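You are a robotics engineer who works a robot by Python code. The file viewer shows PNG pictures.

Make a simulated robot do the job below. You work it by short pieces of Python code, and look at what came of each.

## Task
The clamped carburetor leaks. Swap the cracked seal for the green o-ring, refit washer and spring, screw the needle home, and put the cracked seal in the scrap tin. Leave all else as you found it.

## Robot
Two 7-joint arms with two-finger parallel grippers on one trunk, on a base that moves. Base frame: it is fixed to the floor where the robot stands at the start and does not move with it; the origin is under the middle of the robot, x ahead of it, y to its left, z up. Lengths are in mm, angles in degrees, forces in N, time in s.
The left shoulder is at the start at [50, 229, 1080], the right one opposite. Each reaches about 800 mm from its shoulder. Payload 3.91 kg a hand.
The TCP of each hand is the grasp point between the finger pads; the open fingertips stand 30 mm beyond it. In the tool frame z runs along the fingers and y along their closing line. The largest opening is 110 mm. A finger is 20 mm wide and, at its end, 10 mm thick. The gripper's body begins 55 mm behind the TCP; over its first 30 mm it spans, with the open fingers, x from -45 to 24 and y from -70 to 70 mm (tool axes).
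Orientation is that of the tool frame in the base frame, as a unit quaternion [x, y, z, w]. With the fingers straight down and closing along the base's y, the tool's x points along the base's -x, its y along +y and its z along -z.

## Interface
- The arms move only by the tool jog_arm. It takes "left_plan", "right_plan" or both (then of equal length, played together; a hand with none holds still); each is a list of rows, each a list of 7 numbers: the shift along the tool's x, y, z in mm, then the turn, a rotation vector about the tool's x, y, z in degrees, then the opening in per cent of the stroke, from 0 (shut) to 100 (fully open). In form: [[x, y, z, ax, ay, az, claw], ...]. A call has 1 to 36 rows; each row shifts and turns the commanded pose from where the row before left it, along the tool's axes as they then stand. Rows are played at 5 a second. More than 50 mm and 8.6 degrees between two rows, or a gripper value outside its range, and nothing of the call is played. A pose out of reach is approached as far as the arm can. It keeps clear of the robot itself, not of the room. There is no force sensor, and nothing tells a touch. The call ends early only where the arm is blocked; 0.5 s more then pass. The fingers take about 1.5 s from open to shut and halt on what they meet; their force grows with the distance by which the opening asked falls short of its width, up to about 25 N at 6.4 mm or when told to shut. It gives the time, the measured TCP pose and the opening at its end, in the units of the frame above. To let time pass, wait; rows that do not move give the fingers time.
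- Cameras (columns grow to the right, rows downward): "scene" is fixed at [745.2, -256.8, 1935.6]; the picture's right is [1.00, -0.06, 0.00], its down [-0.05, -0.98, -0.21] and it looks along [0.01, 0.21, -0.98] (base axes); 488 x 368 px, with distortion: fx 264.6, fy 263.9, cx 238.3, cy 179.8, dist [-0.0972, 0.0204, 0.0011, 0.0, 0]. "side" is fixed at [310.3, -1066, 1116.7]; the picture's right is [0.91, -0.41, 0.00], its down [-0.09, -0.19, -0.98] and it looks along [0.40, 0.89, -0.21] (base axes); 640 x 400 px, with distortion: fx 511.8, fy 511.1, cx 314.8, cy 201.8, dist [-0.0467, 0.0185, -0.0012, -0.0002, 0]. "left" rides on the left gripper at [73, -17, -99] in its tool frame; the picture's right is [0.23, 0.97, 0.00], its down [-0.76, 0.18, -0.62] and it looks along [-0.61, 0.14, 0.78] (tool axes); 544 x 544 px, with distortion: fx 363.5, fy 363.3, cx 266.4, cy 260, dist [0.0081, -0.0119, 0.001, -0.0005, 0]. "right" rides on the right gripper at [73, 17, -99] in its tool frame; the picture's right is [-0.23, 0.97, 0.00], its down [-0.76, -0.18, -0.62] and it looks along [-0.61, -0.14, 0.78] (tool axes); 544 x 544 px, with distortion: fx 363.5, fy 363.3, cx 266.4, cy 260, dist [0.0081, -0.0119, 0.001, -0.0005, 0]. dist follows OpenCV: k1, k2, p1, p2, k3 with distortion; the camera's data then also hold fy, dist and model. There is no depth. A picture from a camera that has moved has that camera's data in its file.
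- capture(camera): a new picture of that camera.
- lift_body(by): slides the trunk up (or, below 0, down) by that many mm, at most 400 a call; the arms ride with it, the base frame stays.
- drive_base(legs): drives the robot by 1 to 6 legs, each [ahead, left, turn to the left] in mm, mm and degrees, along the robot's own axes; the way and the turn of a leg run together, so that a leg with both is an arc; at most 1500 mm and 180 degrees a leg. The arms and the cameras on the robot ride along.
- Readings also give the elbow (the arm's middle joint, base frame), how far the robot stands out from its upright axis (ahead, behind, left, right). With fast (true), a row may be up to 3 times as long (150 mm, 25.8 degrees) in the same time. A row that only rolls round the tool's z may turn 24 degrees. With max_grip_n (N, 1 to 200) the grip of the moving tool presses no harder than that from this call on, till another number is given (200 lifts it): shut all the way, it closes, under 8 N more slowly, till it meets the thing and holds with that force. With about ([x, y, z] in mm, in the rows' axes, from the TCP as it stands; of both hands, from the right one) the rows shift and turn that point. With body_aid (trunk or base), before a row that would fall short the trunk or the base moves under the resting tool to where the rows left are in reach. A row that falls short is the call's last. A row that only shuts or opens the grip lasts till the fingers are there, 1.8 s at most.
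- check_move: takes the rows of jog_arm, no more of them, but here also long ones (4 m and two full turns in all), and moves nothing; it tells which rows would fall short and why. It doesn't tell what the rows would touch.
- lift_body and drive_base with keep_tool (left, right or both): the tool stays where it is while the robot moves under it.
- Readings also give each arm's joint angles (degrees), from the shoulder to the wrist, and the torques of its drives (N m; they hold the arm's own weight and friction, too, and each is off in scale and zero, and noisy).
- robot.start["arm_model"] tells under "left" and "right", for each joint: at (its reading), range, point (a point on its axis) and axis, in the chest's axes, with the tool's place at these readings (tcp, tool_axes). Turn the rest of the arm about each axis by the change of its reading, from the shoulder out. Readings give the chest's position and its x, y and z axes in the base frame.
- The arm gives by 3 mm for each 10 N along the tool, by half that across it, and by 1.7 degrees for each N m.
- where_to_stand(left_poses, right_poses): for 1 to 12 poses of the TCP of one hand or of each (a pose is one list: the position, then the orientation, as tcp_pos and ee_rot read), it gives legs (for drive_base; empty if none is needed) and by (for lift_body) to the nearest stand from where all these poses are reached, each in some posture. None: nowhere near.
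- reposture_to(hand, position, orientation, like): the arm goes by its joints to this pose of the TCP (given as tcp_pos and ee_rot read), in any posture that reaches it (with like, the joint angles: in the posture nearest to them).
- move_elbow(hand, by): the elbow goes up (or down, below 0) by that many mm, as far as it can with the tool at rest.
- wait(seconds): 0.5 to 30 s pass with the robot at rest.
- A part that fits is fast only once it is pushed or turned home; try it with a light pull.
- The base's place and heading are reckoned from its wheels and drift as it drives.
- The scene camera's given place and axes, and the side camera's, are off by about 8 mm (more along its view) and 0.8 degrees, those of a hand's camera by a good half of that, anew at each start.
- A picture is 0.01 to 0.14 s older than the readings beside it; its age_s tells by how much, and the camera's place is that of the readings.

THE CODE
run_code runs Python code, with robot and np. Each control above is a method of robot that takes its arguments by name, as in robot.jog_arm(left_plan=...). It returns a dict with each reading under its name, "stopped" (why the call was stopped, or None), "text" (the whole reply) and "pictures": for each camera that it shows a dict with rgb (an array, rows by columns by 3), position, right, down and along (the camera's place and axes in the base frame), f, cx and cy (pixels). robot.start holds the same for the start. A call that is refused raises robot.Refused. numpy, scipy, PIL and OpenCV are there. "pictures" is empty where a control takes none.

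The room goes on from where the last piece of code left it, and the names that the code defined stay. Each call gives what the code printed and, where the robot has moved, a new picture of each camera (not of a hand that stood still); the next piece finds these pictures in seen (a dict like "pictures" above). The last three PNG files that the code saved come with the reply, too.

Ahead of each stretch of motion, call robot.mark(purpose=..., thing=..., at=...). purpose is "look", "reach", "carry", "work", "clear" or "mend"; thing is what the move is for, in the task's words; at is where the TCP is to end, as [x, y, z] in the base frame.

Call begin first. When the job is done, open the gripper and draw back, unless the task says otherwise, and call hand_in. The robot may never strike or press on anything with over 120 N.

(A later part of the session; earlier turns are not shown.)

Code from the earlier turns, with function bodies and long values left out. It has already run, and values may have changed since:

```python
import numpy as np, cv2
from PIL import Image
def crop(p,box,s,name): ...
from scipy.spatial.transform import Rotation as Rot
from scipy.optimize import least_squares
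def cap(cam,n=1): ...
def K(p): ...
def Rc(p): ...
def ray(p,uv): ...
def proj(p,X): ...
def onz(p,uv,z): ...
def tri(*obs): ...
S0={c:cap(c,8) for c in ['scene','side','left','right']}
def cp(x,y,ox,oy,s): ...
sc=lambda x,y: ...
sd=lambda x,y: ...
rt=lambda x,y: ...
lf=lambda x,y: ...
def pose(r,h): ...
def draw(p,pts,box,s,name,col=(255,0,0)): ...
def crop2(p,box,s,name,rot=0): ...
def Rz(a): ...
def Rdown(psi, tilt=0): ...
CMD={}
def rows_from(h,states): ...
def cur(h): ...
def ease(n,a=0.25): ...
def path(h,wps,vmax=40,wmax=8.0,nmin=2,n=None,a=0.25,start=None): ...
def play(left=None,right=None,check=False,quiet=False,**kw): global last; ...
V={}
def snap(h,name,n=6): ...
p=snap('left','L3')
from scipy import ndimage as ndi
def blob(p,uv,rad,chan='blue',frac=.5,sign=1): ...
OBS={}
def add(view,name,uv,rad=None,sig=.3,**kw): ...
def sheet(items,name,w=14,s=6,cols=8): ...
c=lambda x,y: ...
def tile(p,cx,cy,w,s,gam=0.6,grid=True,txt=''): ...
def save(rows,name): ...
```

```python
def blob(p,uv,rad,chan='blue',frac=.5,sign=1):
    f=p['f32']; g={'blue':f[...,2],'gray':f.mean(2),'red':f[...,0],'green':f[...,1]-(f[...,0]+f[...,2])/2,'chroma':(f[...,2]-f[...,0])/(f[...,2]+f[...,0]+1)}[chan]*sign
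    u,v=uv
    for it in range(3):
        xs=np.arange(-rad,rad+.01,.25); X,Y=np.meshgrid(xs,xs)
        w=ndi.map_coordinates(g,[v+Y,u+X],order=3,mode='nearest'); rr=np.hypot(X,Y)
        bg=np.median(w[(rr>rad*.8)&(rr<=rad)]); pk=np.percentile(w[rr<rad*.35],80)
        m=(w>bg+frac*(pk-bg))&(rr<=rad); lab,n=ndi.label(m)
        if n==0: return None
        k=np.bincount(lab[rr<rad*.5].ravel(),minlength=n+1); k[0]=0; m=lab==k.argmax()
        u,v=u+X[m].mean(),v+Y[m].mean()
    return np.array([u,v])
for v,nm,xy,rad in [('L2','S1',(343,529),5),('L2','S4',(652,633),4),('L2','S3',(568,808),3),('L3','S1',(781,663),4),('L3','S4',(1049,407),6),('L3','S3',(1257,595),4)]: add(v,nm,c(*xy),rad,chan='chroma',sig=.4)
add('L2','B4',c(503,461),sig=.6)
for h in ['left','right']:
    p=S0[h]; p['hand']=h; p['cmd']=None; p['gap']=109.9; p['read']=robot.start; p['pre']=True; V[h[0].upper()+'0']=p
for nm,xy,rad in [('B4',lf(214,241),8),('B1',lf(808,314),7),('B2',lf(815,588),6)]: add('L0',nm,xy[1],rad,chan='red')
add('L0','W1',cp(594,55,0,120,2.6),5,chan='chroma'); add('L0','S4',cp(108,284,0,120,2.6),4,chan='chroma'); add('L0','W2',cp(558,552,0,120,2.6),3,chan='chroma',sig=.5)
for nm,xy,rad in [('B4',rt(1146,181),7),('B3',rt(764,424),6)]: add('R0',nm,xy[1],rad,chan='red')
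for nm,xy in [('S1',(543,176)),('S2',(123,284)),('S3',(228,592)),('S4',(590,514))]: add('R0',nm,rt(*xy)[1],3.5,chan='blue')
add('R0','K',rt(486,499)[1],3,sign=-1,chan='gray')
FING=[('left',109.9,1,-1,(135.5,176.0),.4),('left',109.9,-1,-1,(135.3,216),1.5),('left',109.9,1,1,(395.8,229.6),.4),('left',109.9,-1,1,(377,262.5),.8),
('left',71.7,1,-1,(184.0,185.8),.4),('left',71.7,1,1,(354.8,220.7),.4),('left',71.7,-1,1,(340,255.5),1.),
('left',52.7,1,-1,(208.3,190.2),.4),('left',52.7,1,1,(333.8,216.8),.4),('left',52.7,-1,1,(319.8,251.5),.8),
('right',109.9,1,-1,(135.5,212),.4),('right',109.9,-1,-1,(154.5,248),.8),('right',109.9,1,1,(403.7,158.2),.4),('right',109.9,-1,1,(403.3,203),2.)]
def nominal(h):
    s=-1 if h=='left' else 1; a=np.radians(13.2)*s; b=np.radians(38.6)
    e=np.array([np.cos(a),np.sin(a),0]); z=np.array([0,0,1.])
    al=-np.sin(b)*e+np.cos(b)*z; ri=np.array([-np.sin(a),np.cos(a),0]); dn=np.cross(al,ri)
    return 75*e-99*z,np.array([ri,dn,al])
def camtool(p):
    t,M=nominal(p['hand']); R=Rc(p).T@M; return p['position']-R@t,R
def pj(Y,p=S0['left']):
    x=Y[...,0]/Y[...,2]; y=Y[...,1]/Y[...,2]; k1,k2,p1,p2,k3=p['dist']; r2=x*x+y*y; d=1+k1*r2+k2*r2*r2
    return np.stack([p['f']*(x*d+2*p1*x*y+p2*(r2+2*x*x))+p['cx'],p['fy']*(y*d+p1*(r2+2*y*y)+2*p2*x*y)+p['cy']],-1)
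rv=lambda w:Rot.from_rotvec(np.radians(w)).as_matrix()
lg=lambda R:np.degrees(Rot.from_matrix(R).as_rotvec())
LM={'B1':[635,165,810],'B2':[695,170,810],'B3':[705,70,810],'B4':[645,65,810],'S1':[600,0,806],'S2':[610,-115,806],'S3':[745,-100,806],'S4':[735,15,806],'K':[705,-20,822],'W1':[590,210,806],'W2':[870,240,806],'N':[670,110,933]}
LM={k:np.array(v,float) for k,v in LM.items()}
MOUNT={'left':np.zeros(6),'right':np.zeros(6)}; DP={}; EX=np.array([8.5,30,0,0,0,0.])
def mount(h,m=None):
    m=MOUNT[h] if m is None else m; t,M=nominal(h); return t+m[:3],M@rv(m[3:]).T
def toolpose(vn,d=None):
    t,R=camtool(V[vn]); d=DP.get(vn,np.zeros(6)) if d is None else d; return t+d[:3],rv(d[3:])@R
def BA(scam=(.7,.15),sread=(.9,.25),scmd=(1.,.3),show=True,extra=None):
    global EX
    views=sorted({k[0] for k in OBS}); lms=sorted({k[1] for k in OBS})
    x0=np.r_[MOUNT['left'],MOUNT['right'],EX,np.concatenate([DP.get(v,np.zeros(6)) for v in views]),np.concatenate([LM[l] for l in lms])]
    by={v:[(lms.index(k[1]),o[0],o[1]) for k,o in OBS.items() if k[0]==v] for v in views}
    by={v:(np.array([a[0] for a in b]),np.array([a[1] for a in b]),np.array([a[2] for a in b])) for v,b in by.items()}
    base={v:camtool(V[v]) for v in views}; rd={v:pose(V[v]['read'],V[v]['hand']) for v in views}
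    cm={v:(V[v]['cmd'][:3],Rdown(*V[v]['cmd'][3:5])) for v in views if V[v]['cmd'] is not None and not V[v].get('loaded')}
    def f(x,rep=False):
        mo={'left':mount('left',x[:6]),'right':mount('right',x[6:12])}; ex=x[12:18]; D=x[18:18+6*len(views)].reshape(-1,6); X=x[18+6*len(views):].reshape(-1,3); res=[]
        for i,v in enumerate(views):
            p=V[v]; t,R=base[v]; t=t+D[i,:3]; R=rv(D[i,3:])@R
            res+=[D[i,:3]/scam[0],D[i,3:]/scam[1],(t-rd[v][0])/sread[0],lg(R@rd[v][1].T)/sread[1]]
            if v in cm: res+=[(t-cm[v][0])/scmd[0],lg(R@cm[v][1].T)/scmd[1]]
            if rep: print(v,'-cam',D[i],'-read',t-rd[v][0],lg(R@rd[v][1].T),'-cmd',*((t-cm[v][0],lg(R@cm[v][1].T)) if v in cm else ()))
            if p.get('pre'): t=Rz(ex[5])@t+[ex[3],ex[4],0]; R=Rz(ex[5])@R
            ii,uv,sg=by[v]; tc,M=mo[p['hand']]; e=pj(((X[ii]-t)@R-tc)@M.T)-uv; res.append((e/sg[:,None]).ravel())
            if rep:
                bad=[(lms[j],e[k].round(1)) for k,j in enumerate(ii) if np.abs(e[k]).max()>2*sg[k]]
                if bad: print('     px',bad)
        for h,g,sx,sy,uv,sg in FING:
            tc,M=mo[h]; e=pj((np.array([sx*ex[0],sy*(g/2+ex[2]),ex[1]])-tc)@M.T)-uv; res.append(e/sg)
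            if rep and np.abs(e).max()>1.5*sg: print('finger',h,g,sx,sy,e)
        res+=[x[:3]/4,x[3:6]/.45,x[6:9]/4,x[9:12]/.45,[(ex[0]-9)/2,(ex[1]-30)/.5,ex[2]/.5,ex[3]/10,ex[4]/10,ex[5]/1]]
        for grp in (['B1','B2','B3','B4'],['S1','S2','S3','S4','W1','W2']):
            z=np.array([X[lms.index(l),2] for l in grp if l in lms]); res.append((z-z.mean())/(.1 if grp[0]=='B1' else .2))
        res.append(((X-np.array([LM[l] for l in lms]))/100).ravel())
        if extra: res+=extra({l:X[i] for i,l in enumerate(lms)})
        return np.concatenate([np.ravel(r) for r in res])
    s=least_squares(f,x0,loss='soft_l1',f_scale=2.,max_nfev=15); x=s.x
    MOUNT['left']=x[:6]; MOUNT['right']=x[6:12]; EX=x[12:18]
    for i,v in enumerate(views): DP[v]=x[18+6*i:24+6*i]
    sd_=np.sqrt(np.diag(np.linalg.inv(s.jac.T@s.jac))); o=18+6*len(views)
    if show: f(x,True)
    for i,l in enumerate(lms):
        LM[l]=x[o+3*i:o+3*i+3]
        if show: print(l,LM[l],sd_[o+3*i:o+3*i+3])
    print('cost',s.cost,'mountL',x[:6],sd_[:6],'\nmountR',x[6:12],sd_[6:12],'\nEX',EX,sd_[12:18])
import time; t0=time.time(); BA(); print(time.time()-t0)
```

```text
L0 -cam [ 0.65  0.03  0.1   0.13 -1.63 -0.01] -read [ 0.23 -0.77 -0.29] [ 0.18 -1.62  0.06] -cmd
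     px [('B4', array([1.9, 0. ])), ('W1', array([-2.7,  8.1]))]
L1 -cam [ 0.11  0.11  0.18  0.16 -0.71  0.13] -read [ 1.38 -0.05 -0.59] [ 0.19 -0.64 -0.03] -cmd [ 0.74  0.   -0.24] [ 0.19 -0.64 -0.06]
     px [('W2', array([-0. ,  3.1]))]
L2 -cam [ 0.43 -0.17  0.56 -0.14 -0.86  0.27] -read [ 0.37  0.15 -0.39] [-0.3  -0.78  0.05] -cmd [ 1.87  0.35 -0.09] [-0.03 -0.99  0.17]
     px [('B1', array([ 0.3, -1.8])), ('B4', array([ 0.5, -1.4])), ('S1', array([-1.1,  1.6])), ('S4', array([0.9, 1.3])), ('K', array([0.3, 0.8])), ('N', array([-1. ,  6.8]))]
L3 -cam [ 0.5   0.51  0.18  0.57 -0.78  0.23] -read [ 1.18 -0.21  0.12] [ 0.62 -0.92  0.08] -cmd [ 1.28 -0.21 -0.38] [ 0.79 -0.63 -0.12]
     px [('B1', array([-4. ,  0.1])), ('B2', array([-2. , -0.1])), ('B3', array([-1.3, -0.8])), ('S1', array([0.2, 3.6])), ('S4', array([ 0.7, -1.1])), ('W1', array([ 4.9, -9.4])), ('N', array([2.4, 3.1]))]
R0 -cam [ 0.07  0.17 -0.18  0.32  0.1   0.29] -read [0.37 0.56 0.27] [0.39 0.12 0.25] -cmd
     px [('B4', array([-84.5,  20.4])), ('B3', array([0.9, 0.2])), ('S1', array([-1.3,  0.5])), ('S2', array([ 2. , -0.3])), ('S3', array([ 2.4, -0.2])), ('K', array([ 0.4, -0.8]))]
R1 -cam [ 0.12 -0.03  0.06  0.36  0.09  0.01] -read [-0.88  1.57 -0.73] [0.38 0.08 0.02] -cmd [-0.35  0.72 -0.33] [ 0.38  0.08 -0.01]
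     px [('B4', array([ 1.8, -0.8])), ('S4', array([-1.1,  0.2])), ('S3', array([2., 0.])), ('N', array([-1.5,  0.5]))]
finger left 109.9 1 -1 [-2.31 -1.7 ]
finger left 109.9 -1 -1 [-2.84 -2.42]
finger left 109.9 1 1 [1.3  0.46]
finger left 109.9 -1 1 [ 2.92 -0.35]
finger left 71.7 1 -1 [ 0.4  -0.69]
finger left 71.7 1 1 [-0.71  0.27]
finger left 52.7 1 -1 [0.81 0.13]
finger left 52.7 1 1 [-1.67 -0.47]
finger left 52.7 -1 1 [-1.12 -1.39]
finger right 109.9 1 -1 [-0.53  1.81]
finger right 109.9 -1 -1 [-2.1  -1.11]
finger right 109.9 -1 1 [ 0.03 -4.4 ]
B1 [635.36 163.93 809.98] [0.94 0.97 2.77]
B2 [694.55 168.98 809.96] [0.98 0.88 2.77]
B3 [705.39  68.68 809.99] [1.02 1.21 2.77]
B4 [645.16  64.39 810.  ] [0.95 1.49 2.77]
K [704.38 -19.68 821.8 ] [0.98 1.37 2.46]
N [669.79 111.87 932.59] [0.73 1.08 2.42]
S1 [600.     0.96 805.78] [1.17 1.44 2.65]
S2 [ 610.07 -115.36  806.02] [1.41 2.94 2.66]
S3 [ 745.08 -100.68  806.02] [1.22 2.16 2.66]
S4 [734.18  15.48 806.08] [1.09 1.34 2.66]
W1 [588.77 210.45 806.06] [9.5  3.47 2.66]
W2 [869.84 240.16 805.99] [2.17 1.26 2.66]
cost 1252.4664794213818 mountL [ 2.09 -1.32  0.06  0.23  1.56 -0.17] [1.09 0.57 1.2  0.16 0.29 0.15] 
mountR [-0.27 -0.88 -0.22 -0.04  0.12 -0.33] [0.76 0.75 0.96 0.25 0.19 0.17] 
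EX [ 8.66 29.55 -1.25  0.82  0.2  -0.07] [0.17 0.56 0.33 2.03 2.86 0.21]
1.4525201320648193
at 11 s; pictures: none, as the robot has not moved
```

```python
OBS[('R0','B1')]=OBS.pop(('R0','B4'))
import scipy.optimize as so
def least_squares(f,x0,**kw):
    s=so.least_squares(f,x0,method='lm',max_nfev=4000)
    return so.least_squares(f,s.x,loss='soft_l1',f_scale=2.,x_scale='jac',max_nfev=12)
t0=time.time(); BA(); print(time.time()-t0)
```

```text
L0 -cam [ 0.14  0.25  0.25 -0.02 -0.02 -0.04] -read [-0.28 -0.54 -0.14] [ 0.03 -0.01  0.03] -cmd
L1 -cam [-0.45  0.09  0.34 -0.   -0.05  0.07] -read [ 0.82 -0.07 -0.42] [ 0.03  0.02 -0.1 ] -cmd [ 0.17 -0.02 -0.07] [ 0.03  0.02 -0.13]
L2 -cam [-0.45 -0.67  0.48  0.02  0.03  0.07] -read [-0.52 -0.34 -0.47] [-0.14  0.12 -0.16] -cmd [ 0.98 -0.14 -0.17] [ 0.13 -0.09 -0.04]
     px [('S3', array([-0. , -1.6]))]
L3 -cam [-0.19  0.81 -0.03 -0.04 -0.03  0.1 ] -read [ 0.48  0.09 -0.09] [ 0.02 -0.17 -0.05] -cmd [ 0.58  0.09 -0.59] [ 0.18  0.11 -0.25]
R0 -cam [-0.1  -0.11 -0.16 -0.08 -0.03  0.03] -read [0.2  0.28 0.29] [-0.   -0.01 -0.01] -cmd
R1 -cam [ 0.31 -0.6   0.33  0.    0.07 -0.  ] -read [-0.69  1.   -0.45] [0.03 0.05 0.01] -cmd [-0.15  0.15 -0.05] [ 0.03  0.05 -0.02]
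B1 [631.07 160.3  806.09] [0.51 0.49 1.49]
B2 [691.15 166.22 806.08] [0.47 0.48 1.49]
B3 [700.98  62.32 806.1 ] [0.54 0.66 1.49]
B4 [640.85  56.54 806.1 ] [0.58 0.69 1.49]
K [699.48 -26.24 821.95] [0.6  0.77 1.39]
N [665.97 111.52 926.25] [0.41 0.53 1.09]
S1 [593.7   -3.18 805.54] [0.69 0.76 1.42]
S2 [ 605.61 -124.32  805.57] [0.95 1.03 1.44]
S3 [ 740.79 -110.96  805.59] [0.76 0.99 1.43]
S4 [729.12   9.82 805.56] [0.6  0.74 1.44]
W1 [572.89 209.6  805.6 ] [0.68 0.58 1.44]
W2 [867.99 238.27 805.58] [0.91 0.69 1.44]
cost 26.59905969768861 mountL [ 9.38 -2.57 -3.46  0.03  0.21  0.03] [0.53 0.35 0.72 0.09 0.11 0.1 ] 
mountR [ 1.5   0.95 -4.63  0.58  0.62 -0.41] [0.5  0.5  0.71 0.15 0.14 0.1 ] 
EX [ 9.61 30.11  0.45 -1.38 -1.63  0.01] [0.12 0.5  0.19 1.25 1.87 0.15]
1.2119674682617188
at 11 s; pictures: none, as the robot has not moved
```

```python
r=play(left=path('left',[[665.5,111.5,968,-222,0,28]]))
p=snap('left','L4')
def vproj(vn,X):
    t,R=toolpose(vn); tc,M=mount(V[vn]['hand']); return pj(((np.array(X,float)-t)@R-tc)@M.T)
def tproj(h,X):
    tc,M=mount(h); return pj((np.array(X,float)-tc)@M.T)
def vray(vn,uv):
    p=V[vn]; x=cv2.undistortPoints(np.array([[uv]],float),K(p),np.array(p['dist'],float))[0,0]
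    t,R=toolpose(vn); tc,M=mount(p['hand']); d=R@M.T@np.array([x[0],x[1],1]); return t+R@tc,d/np.linalg.norm(d)
def vonz(vn,uv,z):
    o,d=vray(vn,uv); return o+d*(z-o[2])/d[2]
def vtri(*obs):
    A=np.zeros((3,3));b=np.zeros(3);rs=[vray(p,uv) for p,uv in obs]
    for o,d in rs:
        M=np.eye(3)-np.outer(d,d);A+=M;b+=M@o
    X=np.linalg.solve(A,b)
    return X.round(2),[round(float(np.linalg.norm(np.cross(X-o,d))),2) for o,d in rs]
draw(p,[vproj('L4',X) for X in LM.values()],(0,0,544,360),2.6,'a.png')
crop2(p,(205,120,325,250),9,'b.png')
```

```text
stopped None clock 14.0 rows 12
left cmd [ 665.5  111.5  968.  -222.     0.    28. ] read [664.7 112.1 968.1] err [-0.8  0.6  0.1] rot [ 0.    0.   -0.09] gap 31.0
   q [84.1, 35.9, -90.5, 106.4, 84.4, -87.6, -161.2] tq [12.82, -0.12, 5.89, 1.9, -0.08, 0.24, 0.15] chest [261.9, -77.2, 1201.7]
at 14 s; pictures: scene, left, side, a.png, b.png
```

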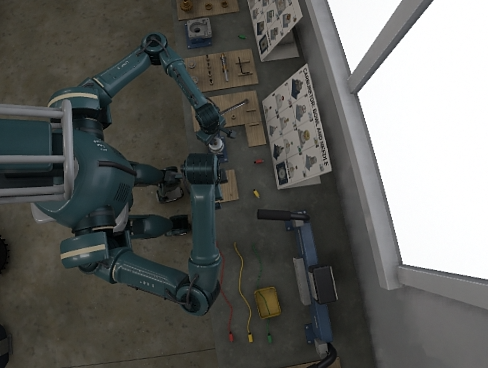

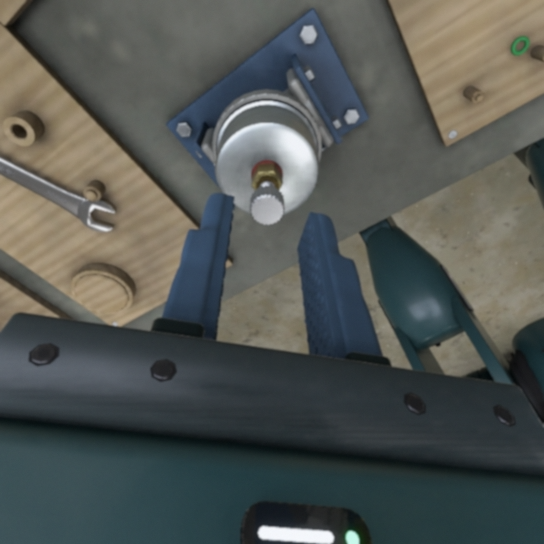

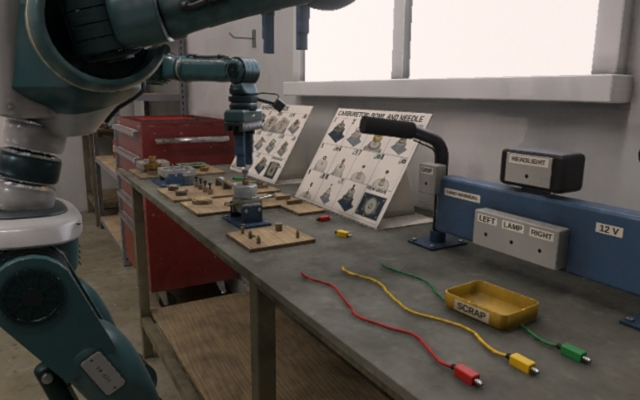

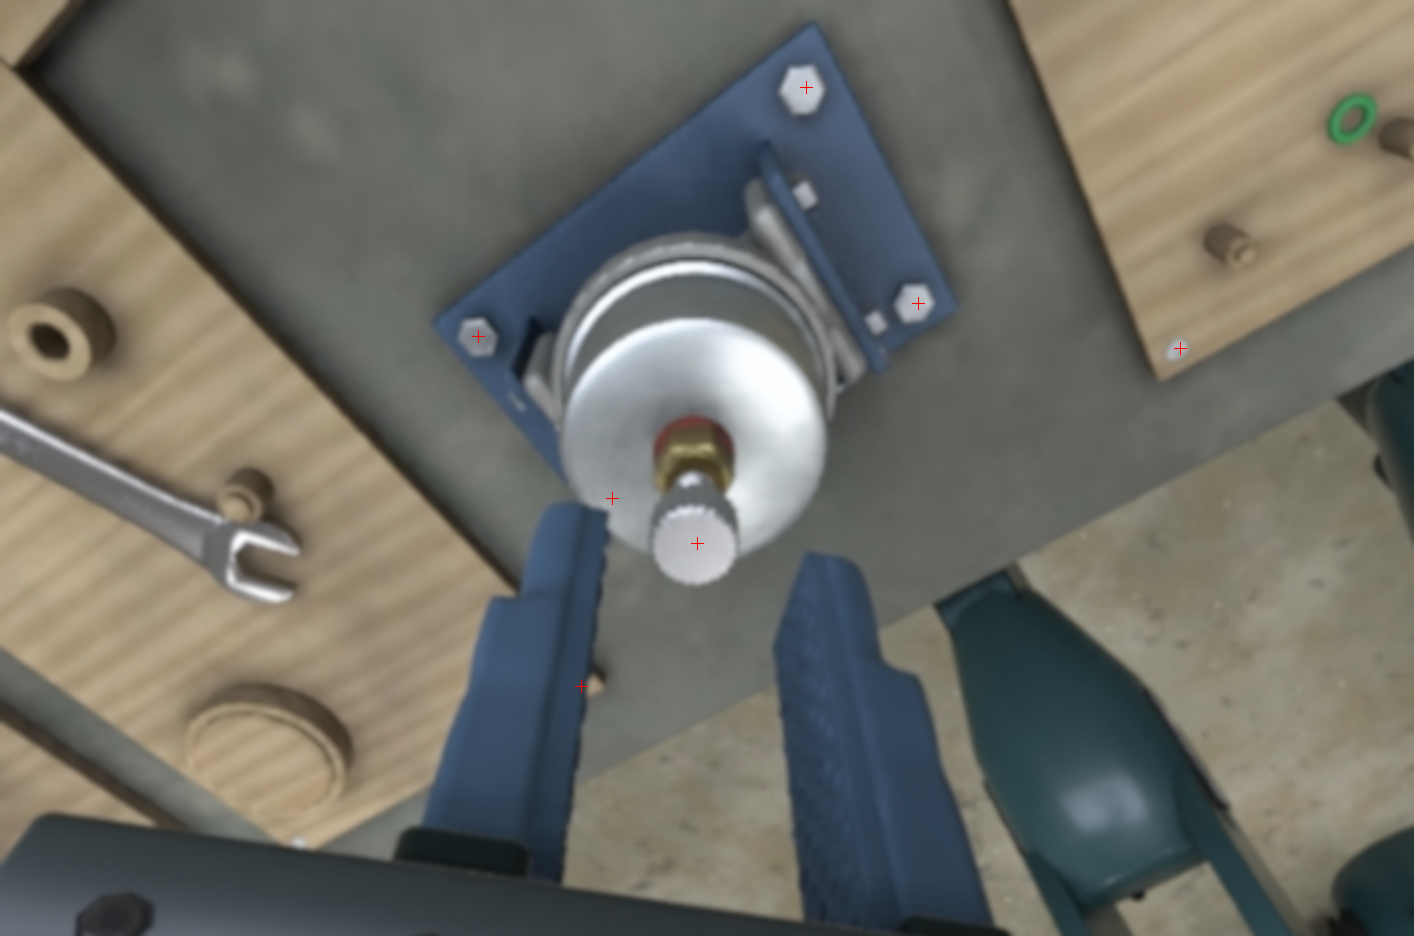

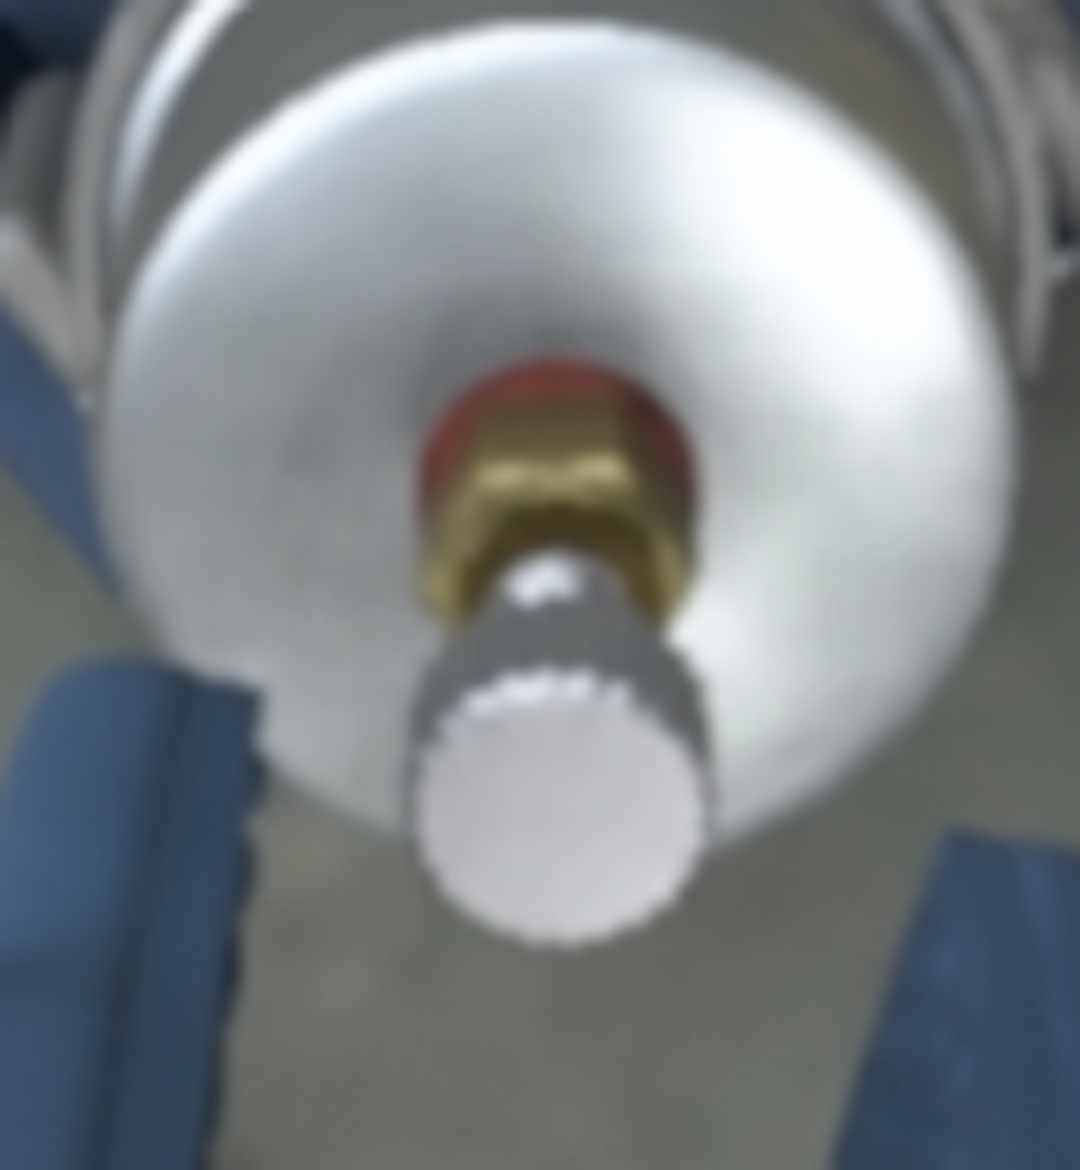

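```python
for nm,xy,rad in [('B2',(479,337),10),('B3',(802,89),12),('B4',(915,303),10)]: add('L4',nm,c(*xy),rad,chan='red')
add('L4','S1',c(1177,351),5,chan='chroma',sig=.4); add('L4','N',cp(561,815,205,120,9),sig=.35)
add('L4','G',c(1352,118),sig=.4); add('R1','G',(330,6.5),7,chan='green',sig=.6); add('R0','G',rt(379,315)[1],sig=.5); LM['G']=np.array([633,-50,807.])
add('L4','K2',c(48,342),sig=.5); add('L2','K2',c(1086,75),sig=.5); add('L1','K2',(274.5,85.5),5,sign=-1,chan='gray',sig=.4); add('L0','K2',cp(633,425,0,120,2.6),sig=.5); LM['K2']=np.array([780,250,820.])
FING+=[('left',30.9,1,-1,cp(265,692,205,120,9),.4),('left',30.9,1,1,cp(950,825,205,120,9),.4)]
BA()
def circ(cx,cy,z,r,n=72):
    a=np.linspace(0,2*np.pi,n+1); return np.c_[cx+r*np.cos(a),cy+r*np.sin(a),np.full(n+1,z)]
def over(vn,curves,box,s,name=None,gam=1.):
    p=V[vn]; im=np.array(Image.fromarray(p['rgb']).crop(box).resize((int((box[2]-box[0])*s),int((box[3]-box[1])*s)),Image.BICUBIC))
    im=(255*(im/255.)**gam).astype(np.uint8)
    cols=[(255,0,0),(0,255,0),(0,200,255),(255,255,0),(255,0,255),(255,128,0),(255,255,255)]
    for i,C in enumerate(curves):
        for u,v in np.atleast_2d(vproj(vn,C)): cv2.circle(im,(int(round((u+.5-box[0])*s)),int(round((v+.5-box[1])*s))),1,cols[i%7],-1)
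    if name: Image.fromarray(im).save(name)
    return im
N=LM['N']
cs=[circ(N[0],N[1],N[2],7),circ(N[0],N[1],N[2]-9,7.3),circ(N[0],N[1],898,7.3),circ(N[0],N[1],889,8)]
def around(vn,X,w,s,cs,gam=1.):
    u,v=vproj(vn,X).round().astype(int); return over(vn,cs,(u-w,v-w,u+w,v+w),s,gam=gam)
save([[around('L4',N-[0,0,15],42,8,cs),around('L3',N-[0,0,15],42,8,cs)],[around('L2',N-[0,0,15],28,12,cs),around('R1',N-[0,0,15],28,12,cs)]],'a.png')
```

```text
L0 -cam [ 0.15  0.23  0.32 -0.04 -0.02 -0.03] -read [-0.26 -0.57 -0.08] [ 0.01 -0.02  0.04] -cmd
L1 -cam [-0.46  0.09  0.39 -0.01 -0.06  0.06] -read [ 0.81 -0.07 -0.38] [ 0.02  0.01 -0.1 ] -cmd [ 0.17 -0.02 -0.03] [ 0.02  0.01 -0.13]
L2 -cam [-0.39 -0.74  0.57  0.03  0.04  0.05] -read [-0.46 -0.41 -0.38] [-0.13  0.13 -0.17] -cmd [ 1.04 -0.21 -0.08] [ 0.14 -0.08 -0.06]
     px [('S3', array([ 0. , -1.7]))]
L3 -cam [-0.45  0.85  0.08  0.   -0.03  0.11] -read [0.22 0.13 0.02] [ 0.06 -0.17 -0.04] -cmd [ 0.32  0.13 -0.48] [ 0.22  0.11 -0.24]
L4 -cam [ 0.11 -0.23  0.2  -0.    0.07  0.02] -read [ 0.62 -0.1  -0.79] [-0.06  0.03  0.02] -cmd [-0.18  0.5  -0.69] [-0.06  0.03 -0.07]
R0 -cam [-0.11 -0.09 -0.2  -0.08 -0.02  0.03] -read [0.19 0.3  0.25] [-0.01  0.   -0.01] -cmd
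R1 -cam [ 0.32 -0.54  0.36  0.02  0.05  0.  ] -read [-0.67  1.06 -0.42] [0.04 0.04 0.01] -cmd [-0.14  0.2  -0.02] [ 0.04  0.04 -0.02]
B1 [631.15 160.52 806.95] [0.43 0.38 1.13]
B2 [691.15 166.36 806.93] [0.38 0.37 1.13]
B3 [701.05  62.62 806.96] [0.41 0.43 1.13]
B4 [641.07  56.84 806.94] [0.46 0.44 1.13]
G [631.79 -51.61 807.71] [0.59 0.64 1.17]
K [699.54 -25.95 822.94] [0.49 0.54 1.1 ]
K2 [747.09 260.06 820.87] [0.52 0.56 1.28]
N [665.91 111.83 927.11] [0.34 0.34 0.83]
S1 [593.72  -2.85 806.54] [0.56 0.55 1.1 ]
S2 [ 605.64 -124.01  806.58] [0.86 0.79 1.12]
S3 [ 740.85 -110.63  806.6 ] [0.64 0.71 1.11]
S4 [729.18  10.15 806.57] [0.5  0.52 1.11]
W1 [572.98 209.77 806.58] [0.59 0.5  1.11]
W2 [868.02 238.45 806.59] [0.74 0.61 1.12]
cost 34.029715105108934 mountL [ 9.93 -2.84 -4.01 -0.04  0.15  0.02] [0.46 0.29 0.65 0.08 0.1  0.09] 
mountR [ 2.    0.98 -5.13  0.56  0.55 -0.42] [0.44 0.44 0.66 0.13 0.13 0.1 ] 
EX [ 9.67 30.13  0.7  -1.07 -1.63  0.02] [0.12 0.5  0.14 1.07 1.73 0.14]
at 14 s; pictures: a.png
```

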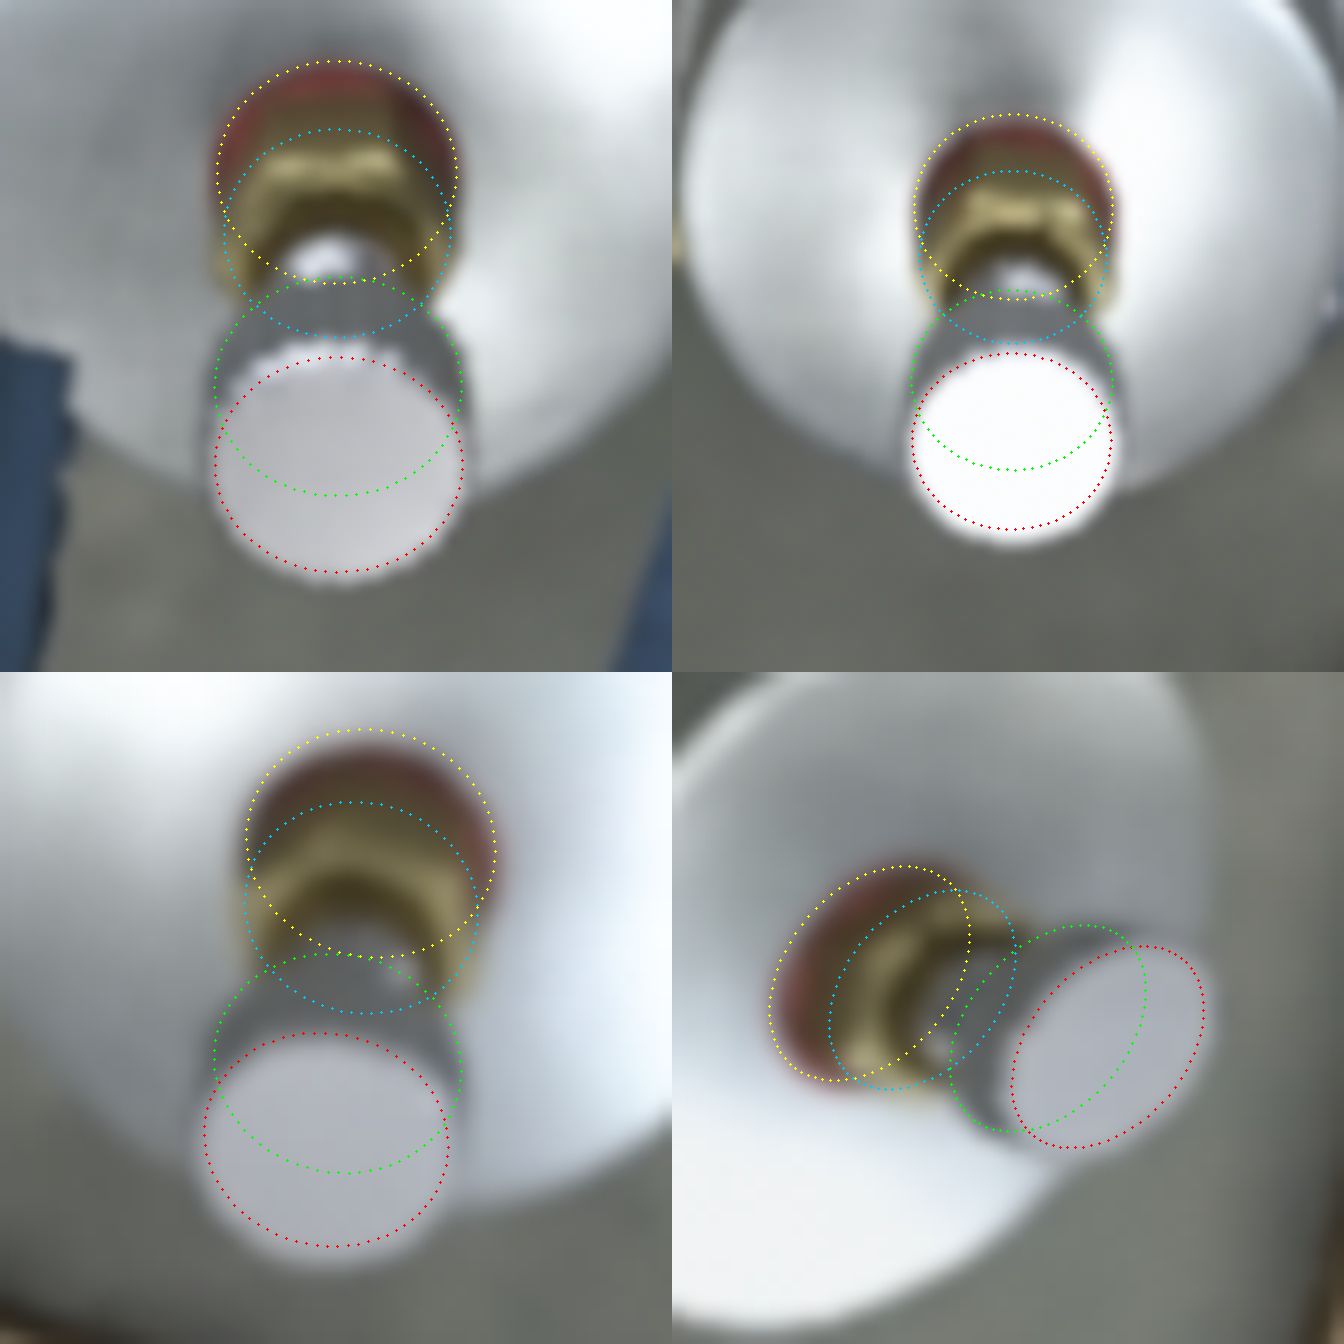

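```python
S=path('left',[[665.7,111.5,947.5,-222,0,26]],vmax=8)
r=play(left=S)
p=snap('left','L5')
robot.mark(purpose="work",thing="needle",at=[665.7,111.5,947.5])
s=cur('left'); s[5]=0
r=play(left=[s])
p=snap('left','L6')
save([[tile(V['L5'],270,215,55,6,gam=.8),tile(V['L6'],270,215,55,6,gam=.8)]],'a.png')
```

```text
stopped None clock 15.2 rows 4
left cmd [ 665.7  111.5  947.5 -222.     0.    26. ] read [665.6 111.6 948.2] err [-0.1  0.1  0.7] rot [0.   0.   0.06] gap 28.8
   q [82.0, 35.7, -91.6, 105.8, 82.2, -85.8, -161.3] tq [12.62, -0.18, 5.59, 2.09, -0.17, 0.33, 0.14] chest [261.8, -77.2, 1201.7]
stopped None clock 15.7 rows 1
left cmd [ 665.7  111.5  947.5 -222.     0.     0. ] read [666.  112.  948.1] err [0.3 0.5 0.6] rot [0.   0.   0.06] gap 14.4
   q [82.0, 35.7, -91.6, 105.8, 82.1, -85.8, -161.3] tq [12.83, -0.19, 5.81, 2.82, 0.16, 0.37, 0.14] chest [262.0, -77.1, 1201.7]
at 16 s; pictures: scene, left, side, a.png
```

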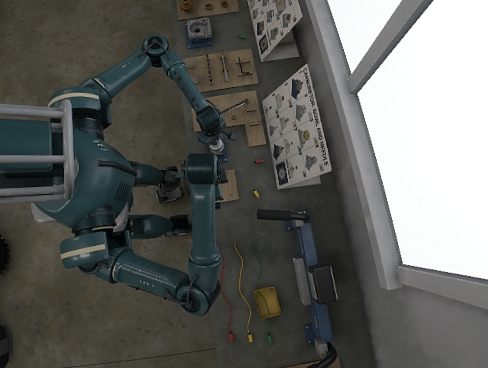

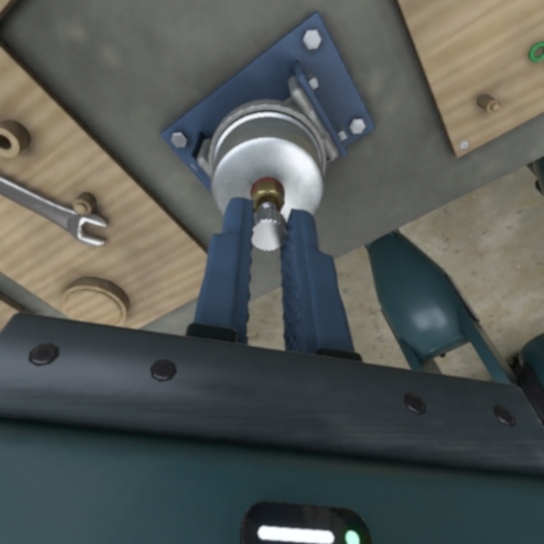

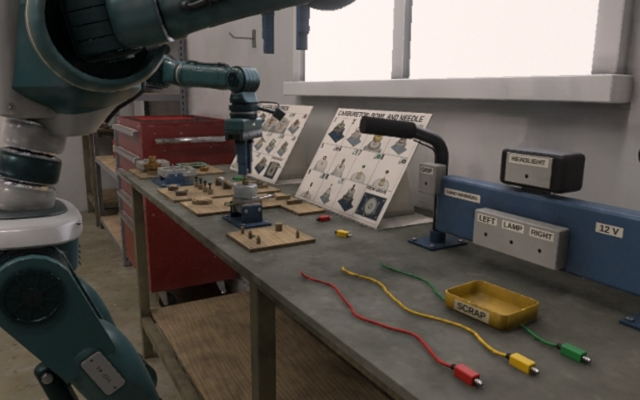

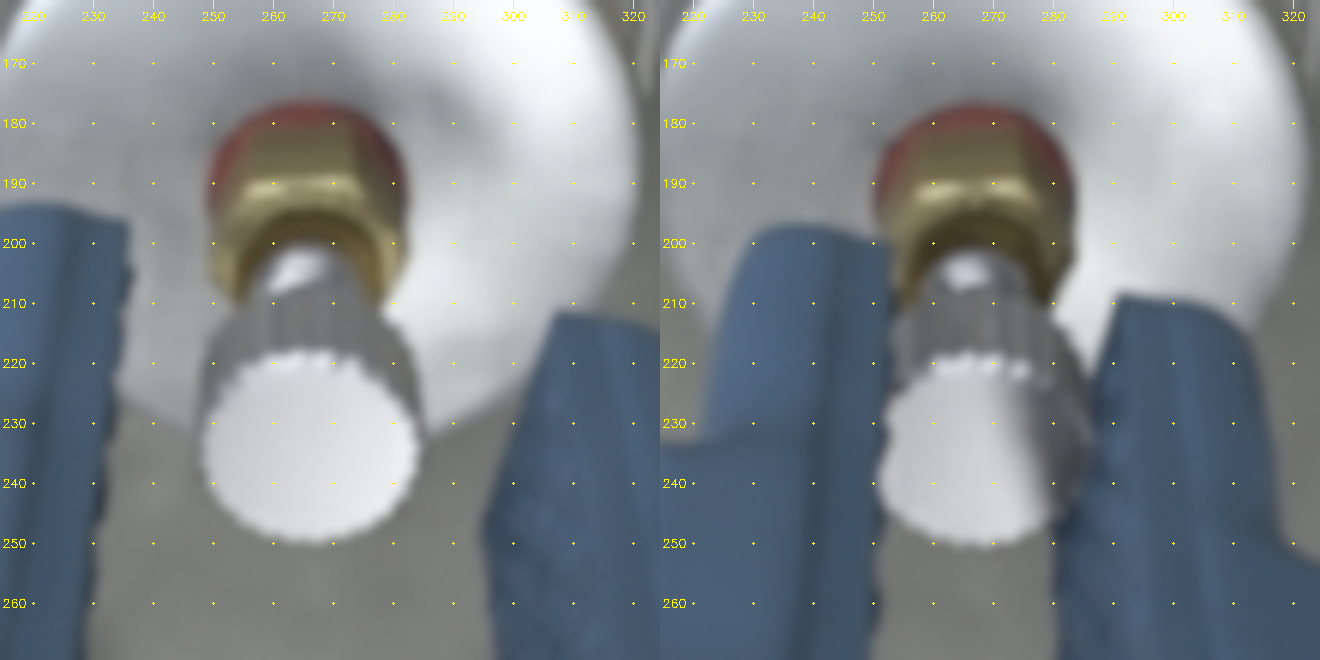

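```python
def roll(h,to,dz0=0,dz1=0,g=None,step=20,dxy=(0,0)):
    s=cur(h); d=to-s[3]; sg=np.sign(d); out=[]
    if g is not None: s[5]=g
    mid=abs(d)-24; n=int(np.ceil(mid/step))
    for a,z,k in [(4,dz0/2,0),(8,dz0/2,0)]+[(mid/n,0,0)]*n+[(8,dz1/2,.5),(4,dz1/2,.5)]:
        s=s+np.array([k*dxy[0],k*dxy[1],z,sg*a,0,0]); out.append(s)
    return np.array(out)
S=roll('left',103,.4,.6)
play(left=S,check=True)
r=play(left=S)
p=snap('left','L7')
save([[tile(V['L6'],270,215,55,6,gam=.8),tile(V['L7'],270,215,55,6,gam=.8)]],'a.png')
```

```text
20 rows every row is in reach
stopped None clock 20.1 rows 20
left cmd [665.7 111.5 948.5 103.    0.    0. ] read [665.9 112.9 948.9] err [0.2 1.4 0.4] rot [ 0.    0.   -0.09] gap 14.3
   q [68.2, 34.2, -74.0, 105.9, 73.5, -97.9, 161.1] tq [12.96, -0.16, 5.14, 2.87, 0.02, 0.33, 0.18] chest [263.4, -78.2, 1197.7]
at 20 s; pictures: scene, left, side, a.png
```

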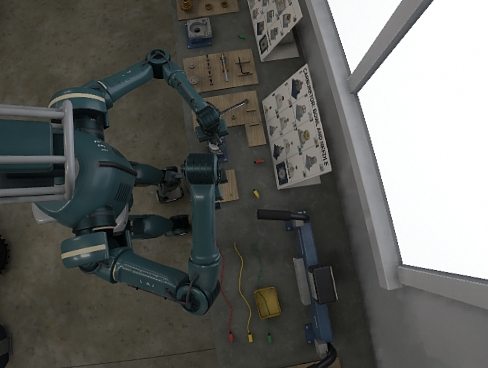

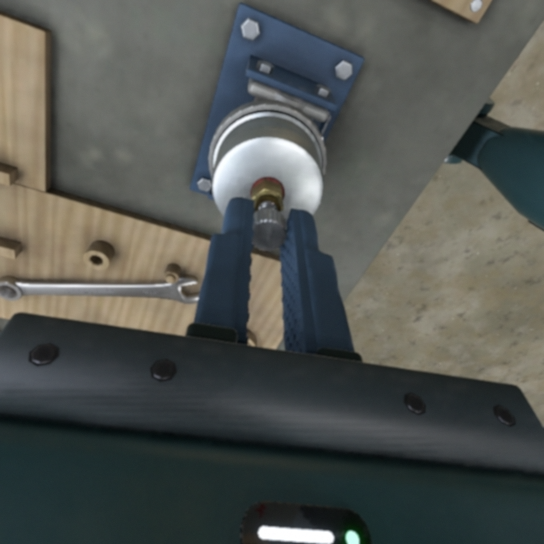

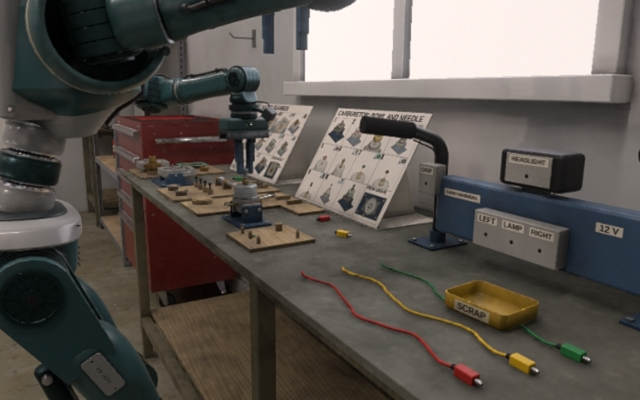

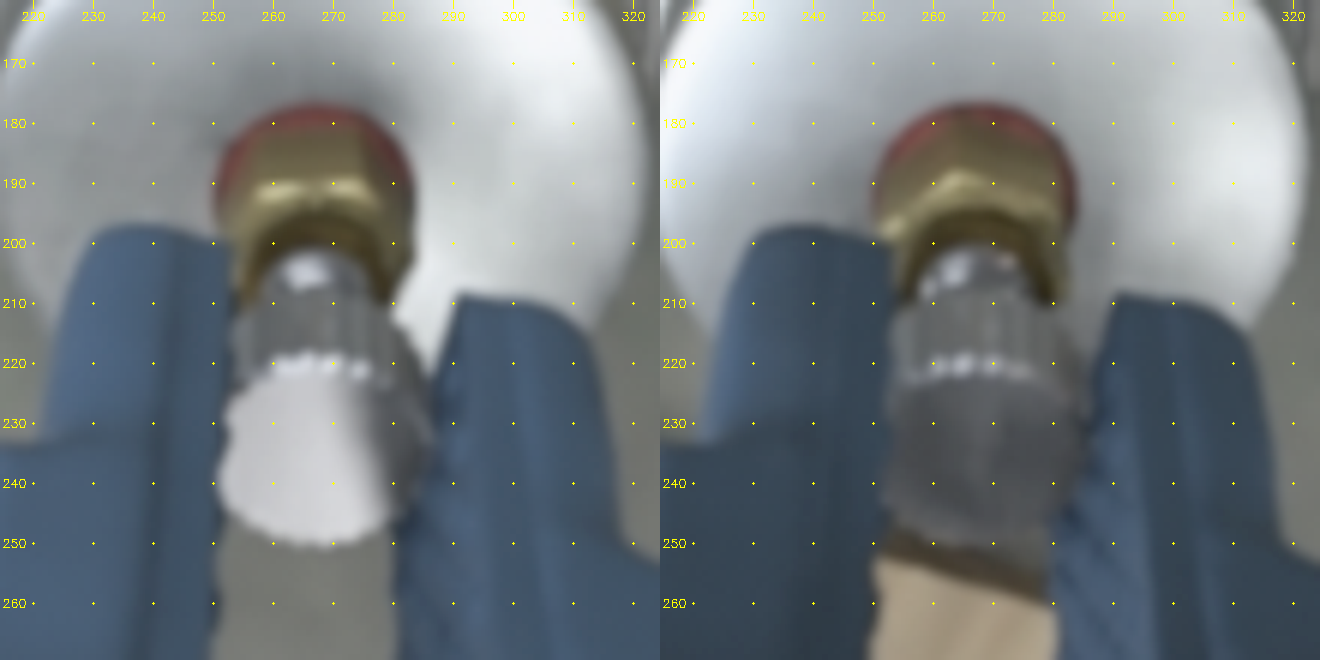

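```python
def auto(vn,names,show=None):
    out=[]
    for l in names:
        uv=vproj(vn,LM[l]); t,R=toolpose(vn); d=np.linalg.norm(LM[l]-V[vn]['position']); k=363.5/d
        if l[0]=='B': add(vn,l,uv,7.5*k,chan='red')
        elif l[0] in 'SW': add(vn,l,uv,4.2*k,chan='chroma',sig=.4)
        elif l=='K': add(vn,l,uv,3.6*k,chan='gray',sign=-1)
        elif l=='K2': add(vn,l,uv,6.5*k,chan='gray',sign=-1,sig=.5)
        out.append((vn,l,OBS[(vn,l)][0],uv))
    return out
it=auto('L5',['B2','B3','B4','S1'])+auto('L6',['B2','B3','B4','S1'])+auto('L7',['B2','B3','B4','S1','K2'])
V['L6']['loaded']=V['L7']['loaded']=True
add('L5','N',(266.2,234.8),sig=.4)
sheet(it,'a.png',w=18,s=5,cols=7)
BA()
for v in ['L5','L6','L7']: print(v,toolpose(v)[0],V[v]['cmd'])
```

```text
L0 -cam [ 0.17  0.25  0.26 -0.03 -0.03 -0.02] -read [-0.25 -0.55 -0.13] [ 0.02 -0.02  0.04] -cmd
L1 -cam [-0.43  0.1   0.38 -0.   -0.06  0.06] -read [ 0.85 -0.05 -0.39] [ 0.03  0.   -0.1 ] -cmd [ 0.2  -0.   -0.04] [ 0.03  0.   -0.13]
L2 -cam [-0.42 -0.74  0.59  0.05  0.04  0.06] -read [-0.49 -0.41 -0.36] [-0.12  0.13 -0.16] -cmd [ 1.01 -0.21 -0.06] [ 0.16 -0.08 -0.05]
     px [('S3', array([ 0. , -1.7]))]
L3 -cam [-0.41  0.82 -0.    0.01 -0.03  0.13] -read [ 0.26  0.1  -0.06] [ 0.07 -0.17 -0.02] -cmd [ 0.36  0.1  -0.56] [ 0.23  0.11 -0.22]
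L4 -cam [ 0.16 -0.32  0.12  0.    0.06  0.03] -read [ 0.68 -0.18 -0.87] [-0.06  0.01  0.03] -cmd [-0.12  0.42 -0.77] [-0.06  0.01 -0.06]
L5 -cam [-0.    0.45  0.64  0.03  0.01  0.07] -read [-0.25 -0.05 -0.7 ] [-0.04  0.11 -0.06] -cmd [-0.35  0.05  0.  ] [-0.04  0.11 -0.  ]
L6 -cam [-0.01  0.45  0.64  0.04 -0.    0.05] -read [-0.23 -0.05 -0.72] [-0.01  0.07 -0.05] -cmd
L7 -cam [ 0.14 -0.19  0.36 -0.06 -0.04 -0.09] -read [ 0.29 -0.76 -0.53] [ 0.03 -0.03 -0.15] -cmd
     px [('B2', array([-2.8,  0.1]))]
R0 -cam [-0.13 -0.11 -0.21 -0.09 -0.02  0.03] -read [0.17 0.28 0.24] [-0.01  0.01 -0.01] -cmd
R1 -cam [ 0.31 -0.55  0.35  0.01  0.05  0.  ] -read [-0.69  1.04 -0.43] [0.04 0.04 0.02] -cmd [-0.15  0.19 -0.03] [ 0.04  0.04 -0.01]
B1 [631.1  160.49 806.65] [0.37 0.32 0.93]
B2 [691.05 166.3  806.61] [0.3  0.31 0.93]
B3 [701.16  62.62 806.66] [0.31 0.3  0.93]
B4 [641.18  56.79 806.63] [0.36 0.31 0.93]
G [631.86 -51.75 807.45] [0.51 0.53 1.05]
K [699.61 -26.05 822.72] [0.42 0.43 0.96]
K2 [747.3  260.16 820.65] [0.45 0.53 1.07]
N [665.92 111.76 926.95] [0.28 0.26 0.73]
S1 [593.7   -3.02 806.27] [0.47 0.42 0.93]
S2 [ 605.73 -124.21  806.31] [0.8  0.68 0.95]
S3 [ 740.99 -110.76  806.34] [0.55 0.58 0.95]
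S4 [729.26  10.07 806.31] [0.41 0.4  0.94]
W1 [572.87 209.74 806.32] [0.52 0.45 0.94]
W2 [868.2  238.55 806.33] [0.66 0.57 0.95]
cost 56.13344000630044 mountL [ 9.95 -2.84 -4.01 -0.04  0.14  0.02] [0.44 0.27 0.64 0.07 0.09 0.09] 
mountR [ 2.01  1.03 -5.12  0.58  0.55 -0.42] [0.43 0.42 0.65 0.12 0.13 0.1 ] 
EX [ 9.67 30.12  0.7  -1.22 -1.96  0.05] [0.12 0.5  0.14 0.99 1.66 0.13]
L5 [665.35 111.55 947.5 ] [ 665.7  111.5  947.5 -222.     0.    26. ]
L6 [665.77 111.95 947.38] [ 665.7  111.5  947.5 -222.     0.     0. ]
L7 [666.19 112.14 948.37] [665.7 111.5 948.5 103.    0.    0. ]
at 20 s; pictures: a.png
```

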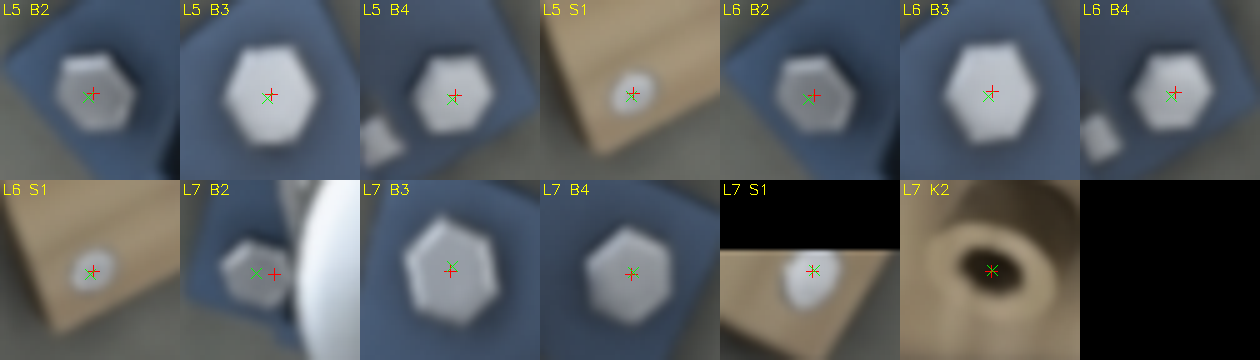

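```python
OBS.pop(('L7','B2')); add('L7','S1',OBS[('L7','S1')][0],sig=.7)
def shift(a,b,box):
    A=V[a]['f32'].mean(2).astype(np.float32); B=V[b]['f32'].mean(2).astype(np.float32)
    T=A[box[1]:box[3],box[0]:box[2]]; W=np.array([[1,0,box[0]],[0,1,box[1]]],np.float32)
    cc,W=cv2.findTransformECC(T,B,W,cv2.MOTION_TRANSLATION,(3,100,1e-6),None,1)
    return np.array([W[0,2]-box[0],W[1,2]-box[1]]),round(cc,3)
s=cur('left'); s1=s+[0.2,0.2,1,0,0,0]; s2=s+[.3,.4,2,0,0,0]
r=play(left=[s1,s2]); p=snap('left','L8')
print('bowl',shift('L7','L8',(215,105,320,190)),'head',shift('L7','L8',(255,212,282,255)),'px per mm',vproj('L7',[666,112,884])-vproj('L7',[666,112,885]))
save([[tile(V['L7'],270,215,55,6,gam=.8),tile(V['L8'],270,215,55,6,gam=.8)]],'a.png')
```

```text
stopped None clock 20.6 rows 2
left cmd [666.  111.9 950.5 103.    0.    0. ] read [665.9 112.9 948.9] err [-0.1  1.  -1.6] rot [ 0.16  0.02 -0.09] gap 14.3
   q [68.2, 34.2, -74.0, 105.9, 73.6, -98.0, 161.1] tq [15.06, 0.65, 7.07, 3.86, 0.14, 0.13, 0.1] chest [263.7, -78.1, 1197.6]
bowl (array([-0.01, -0.18], dtype=float32), 0.999) head (array([ 0.11, -0.09], dtype=float32), 0.995) px per mm [-0.01 -0.92]
at 21 s; pictures: scene, side, a.png
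```

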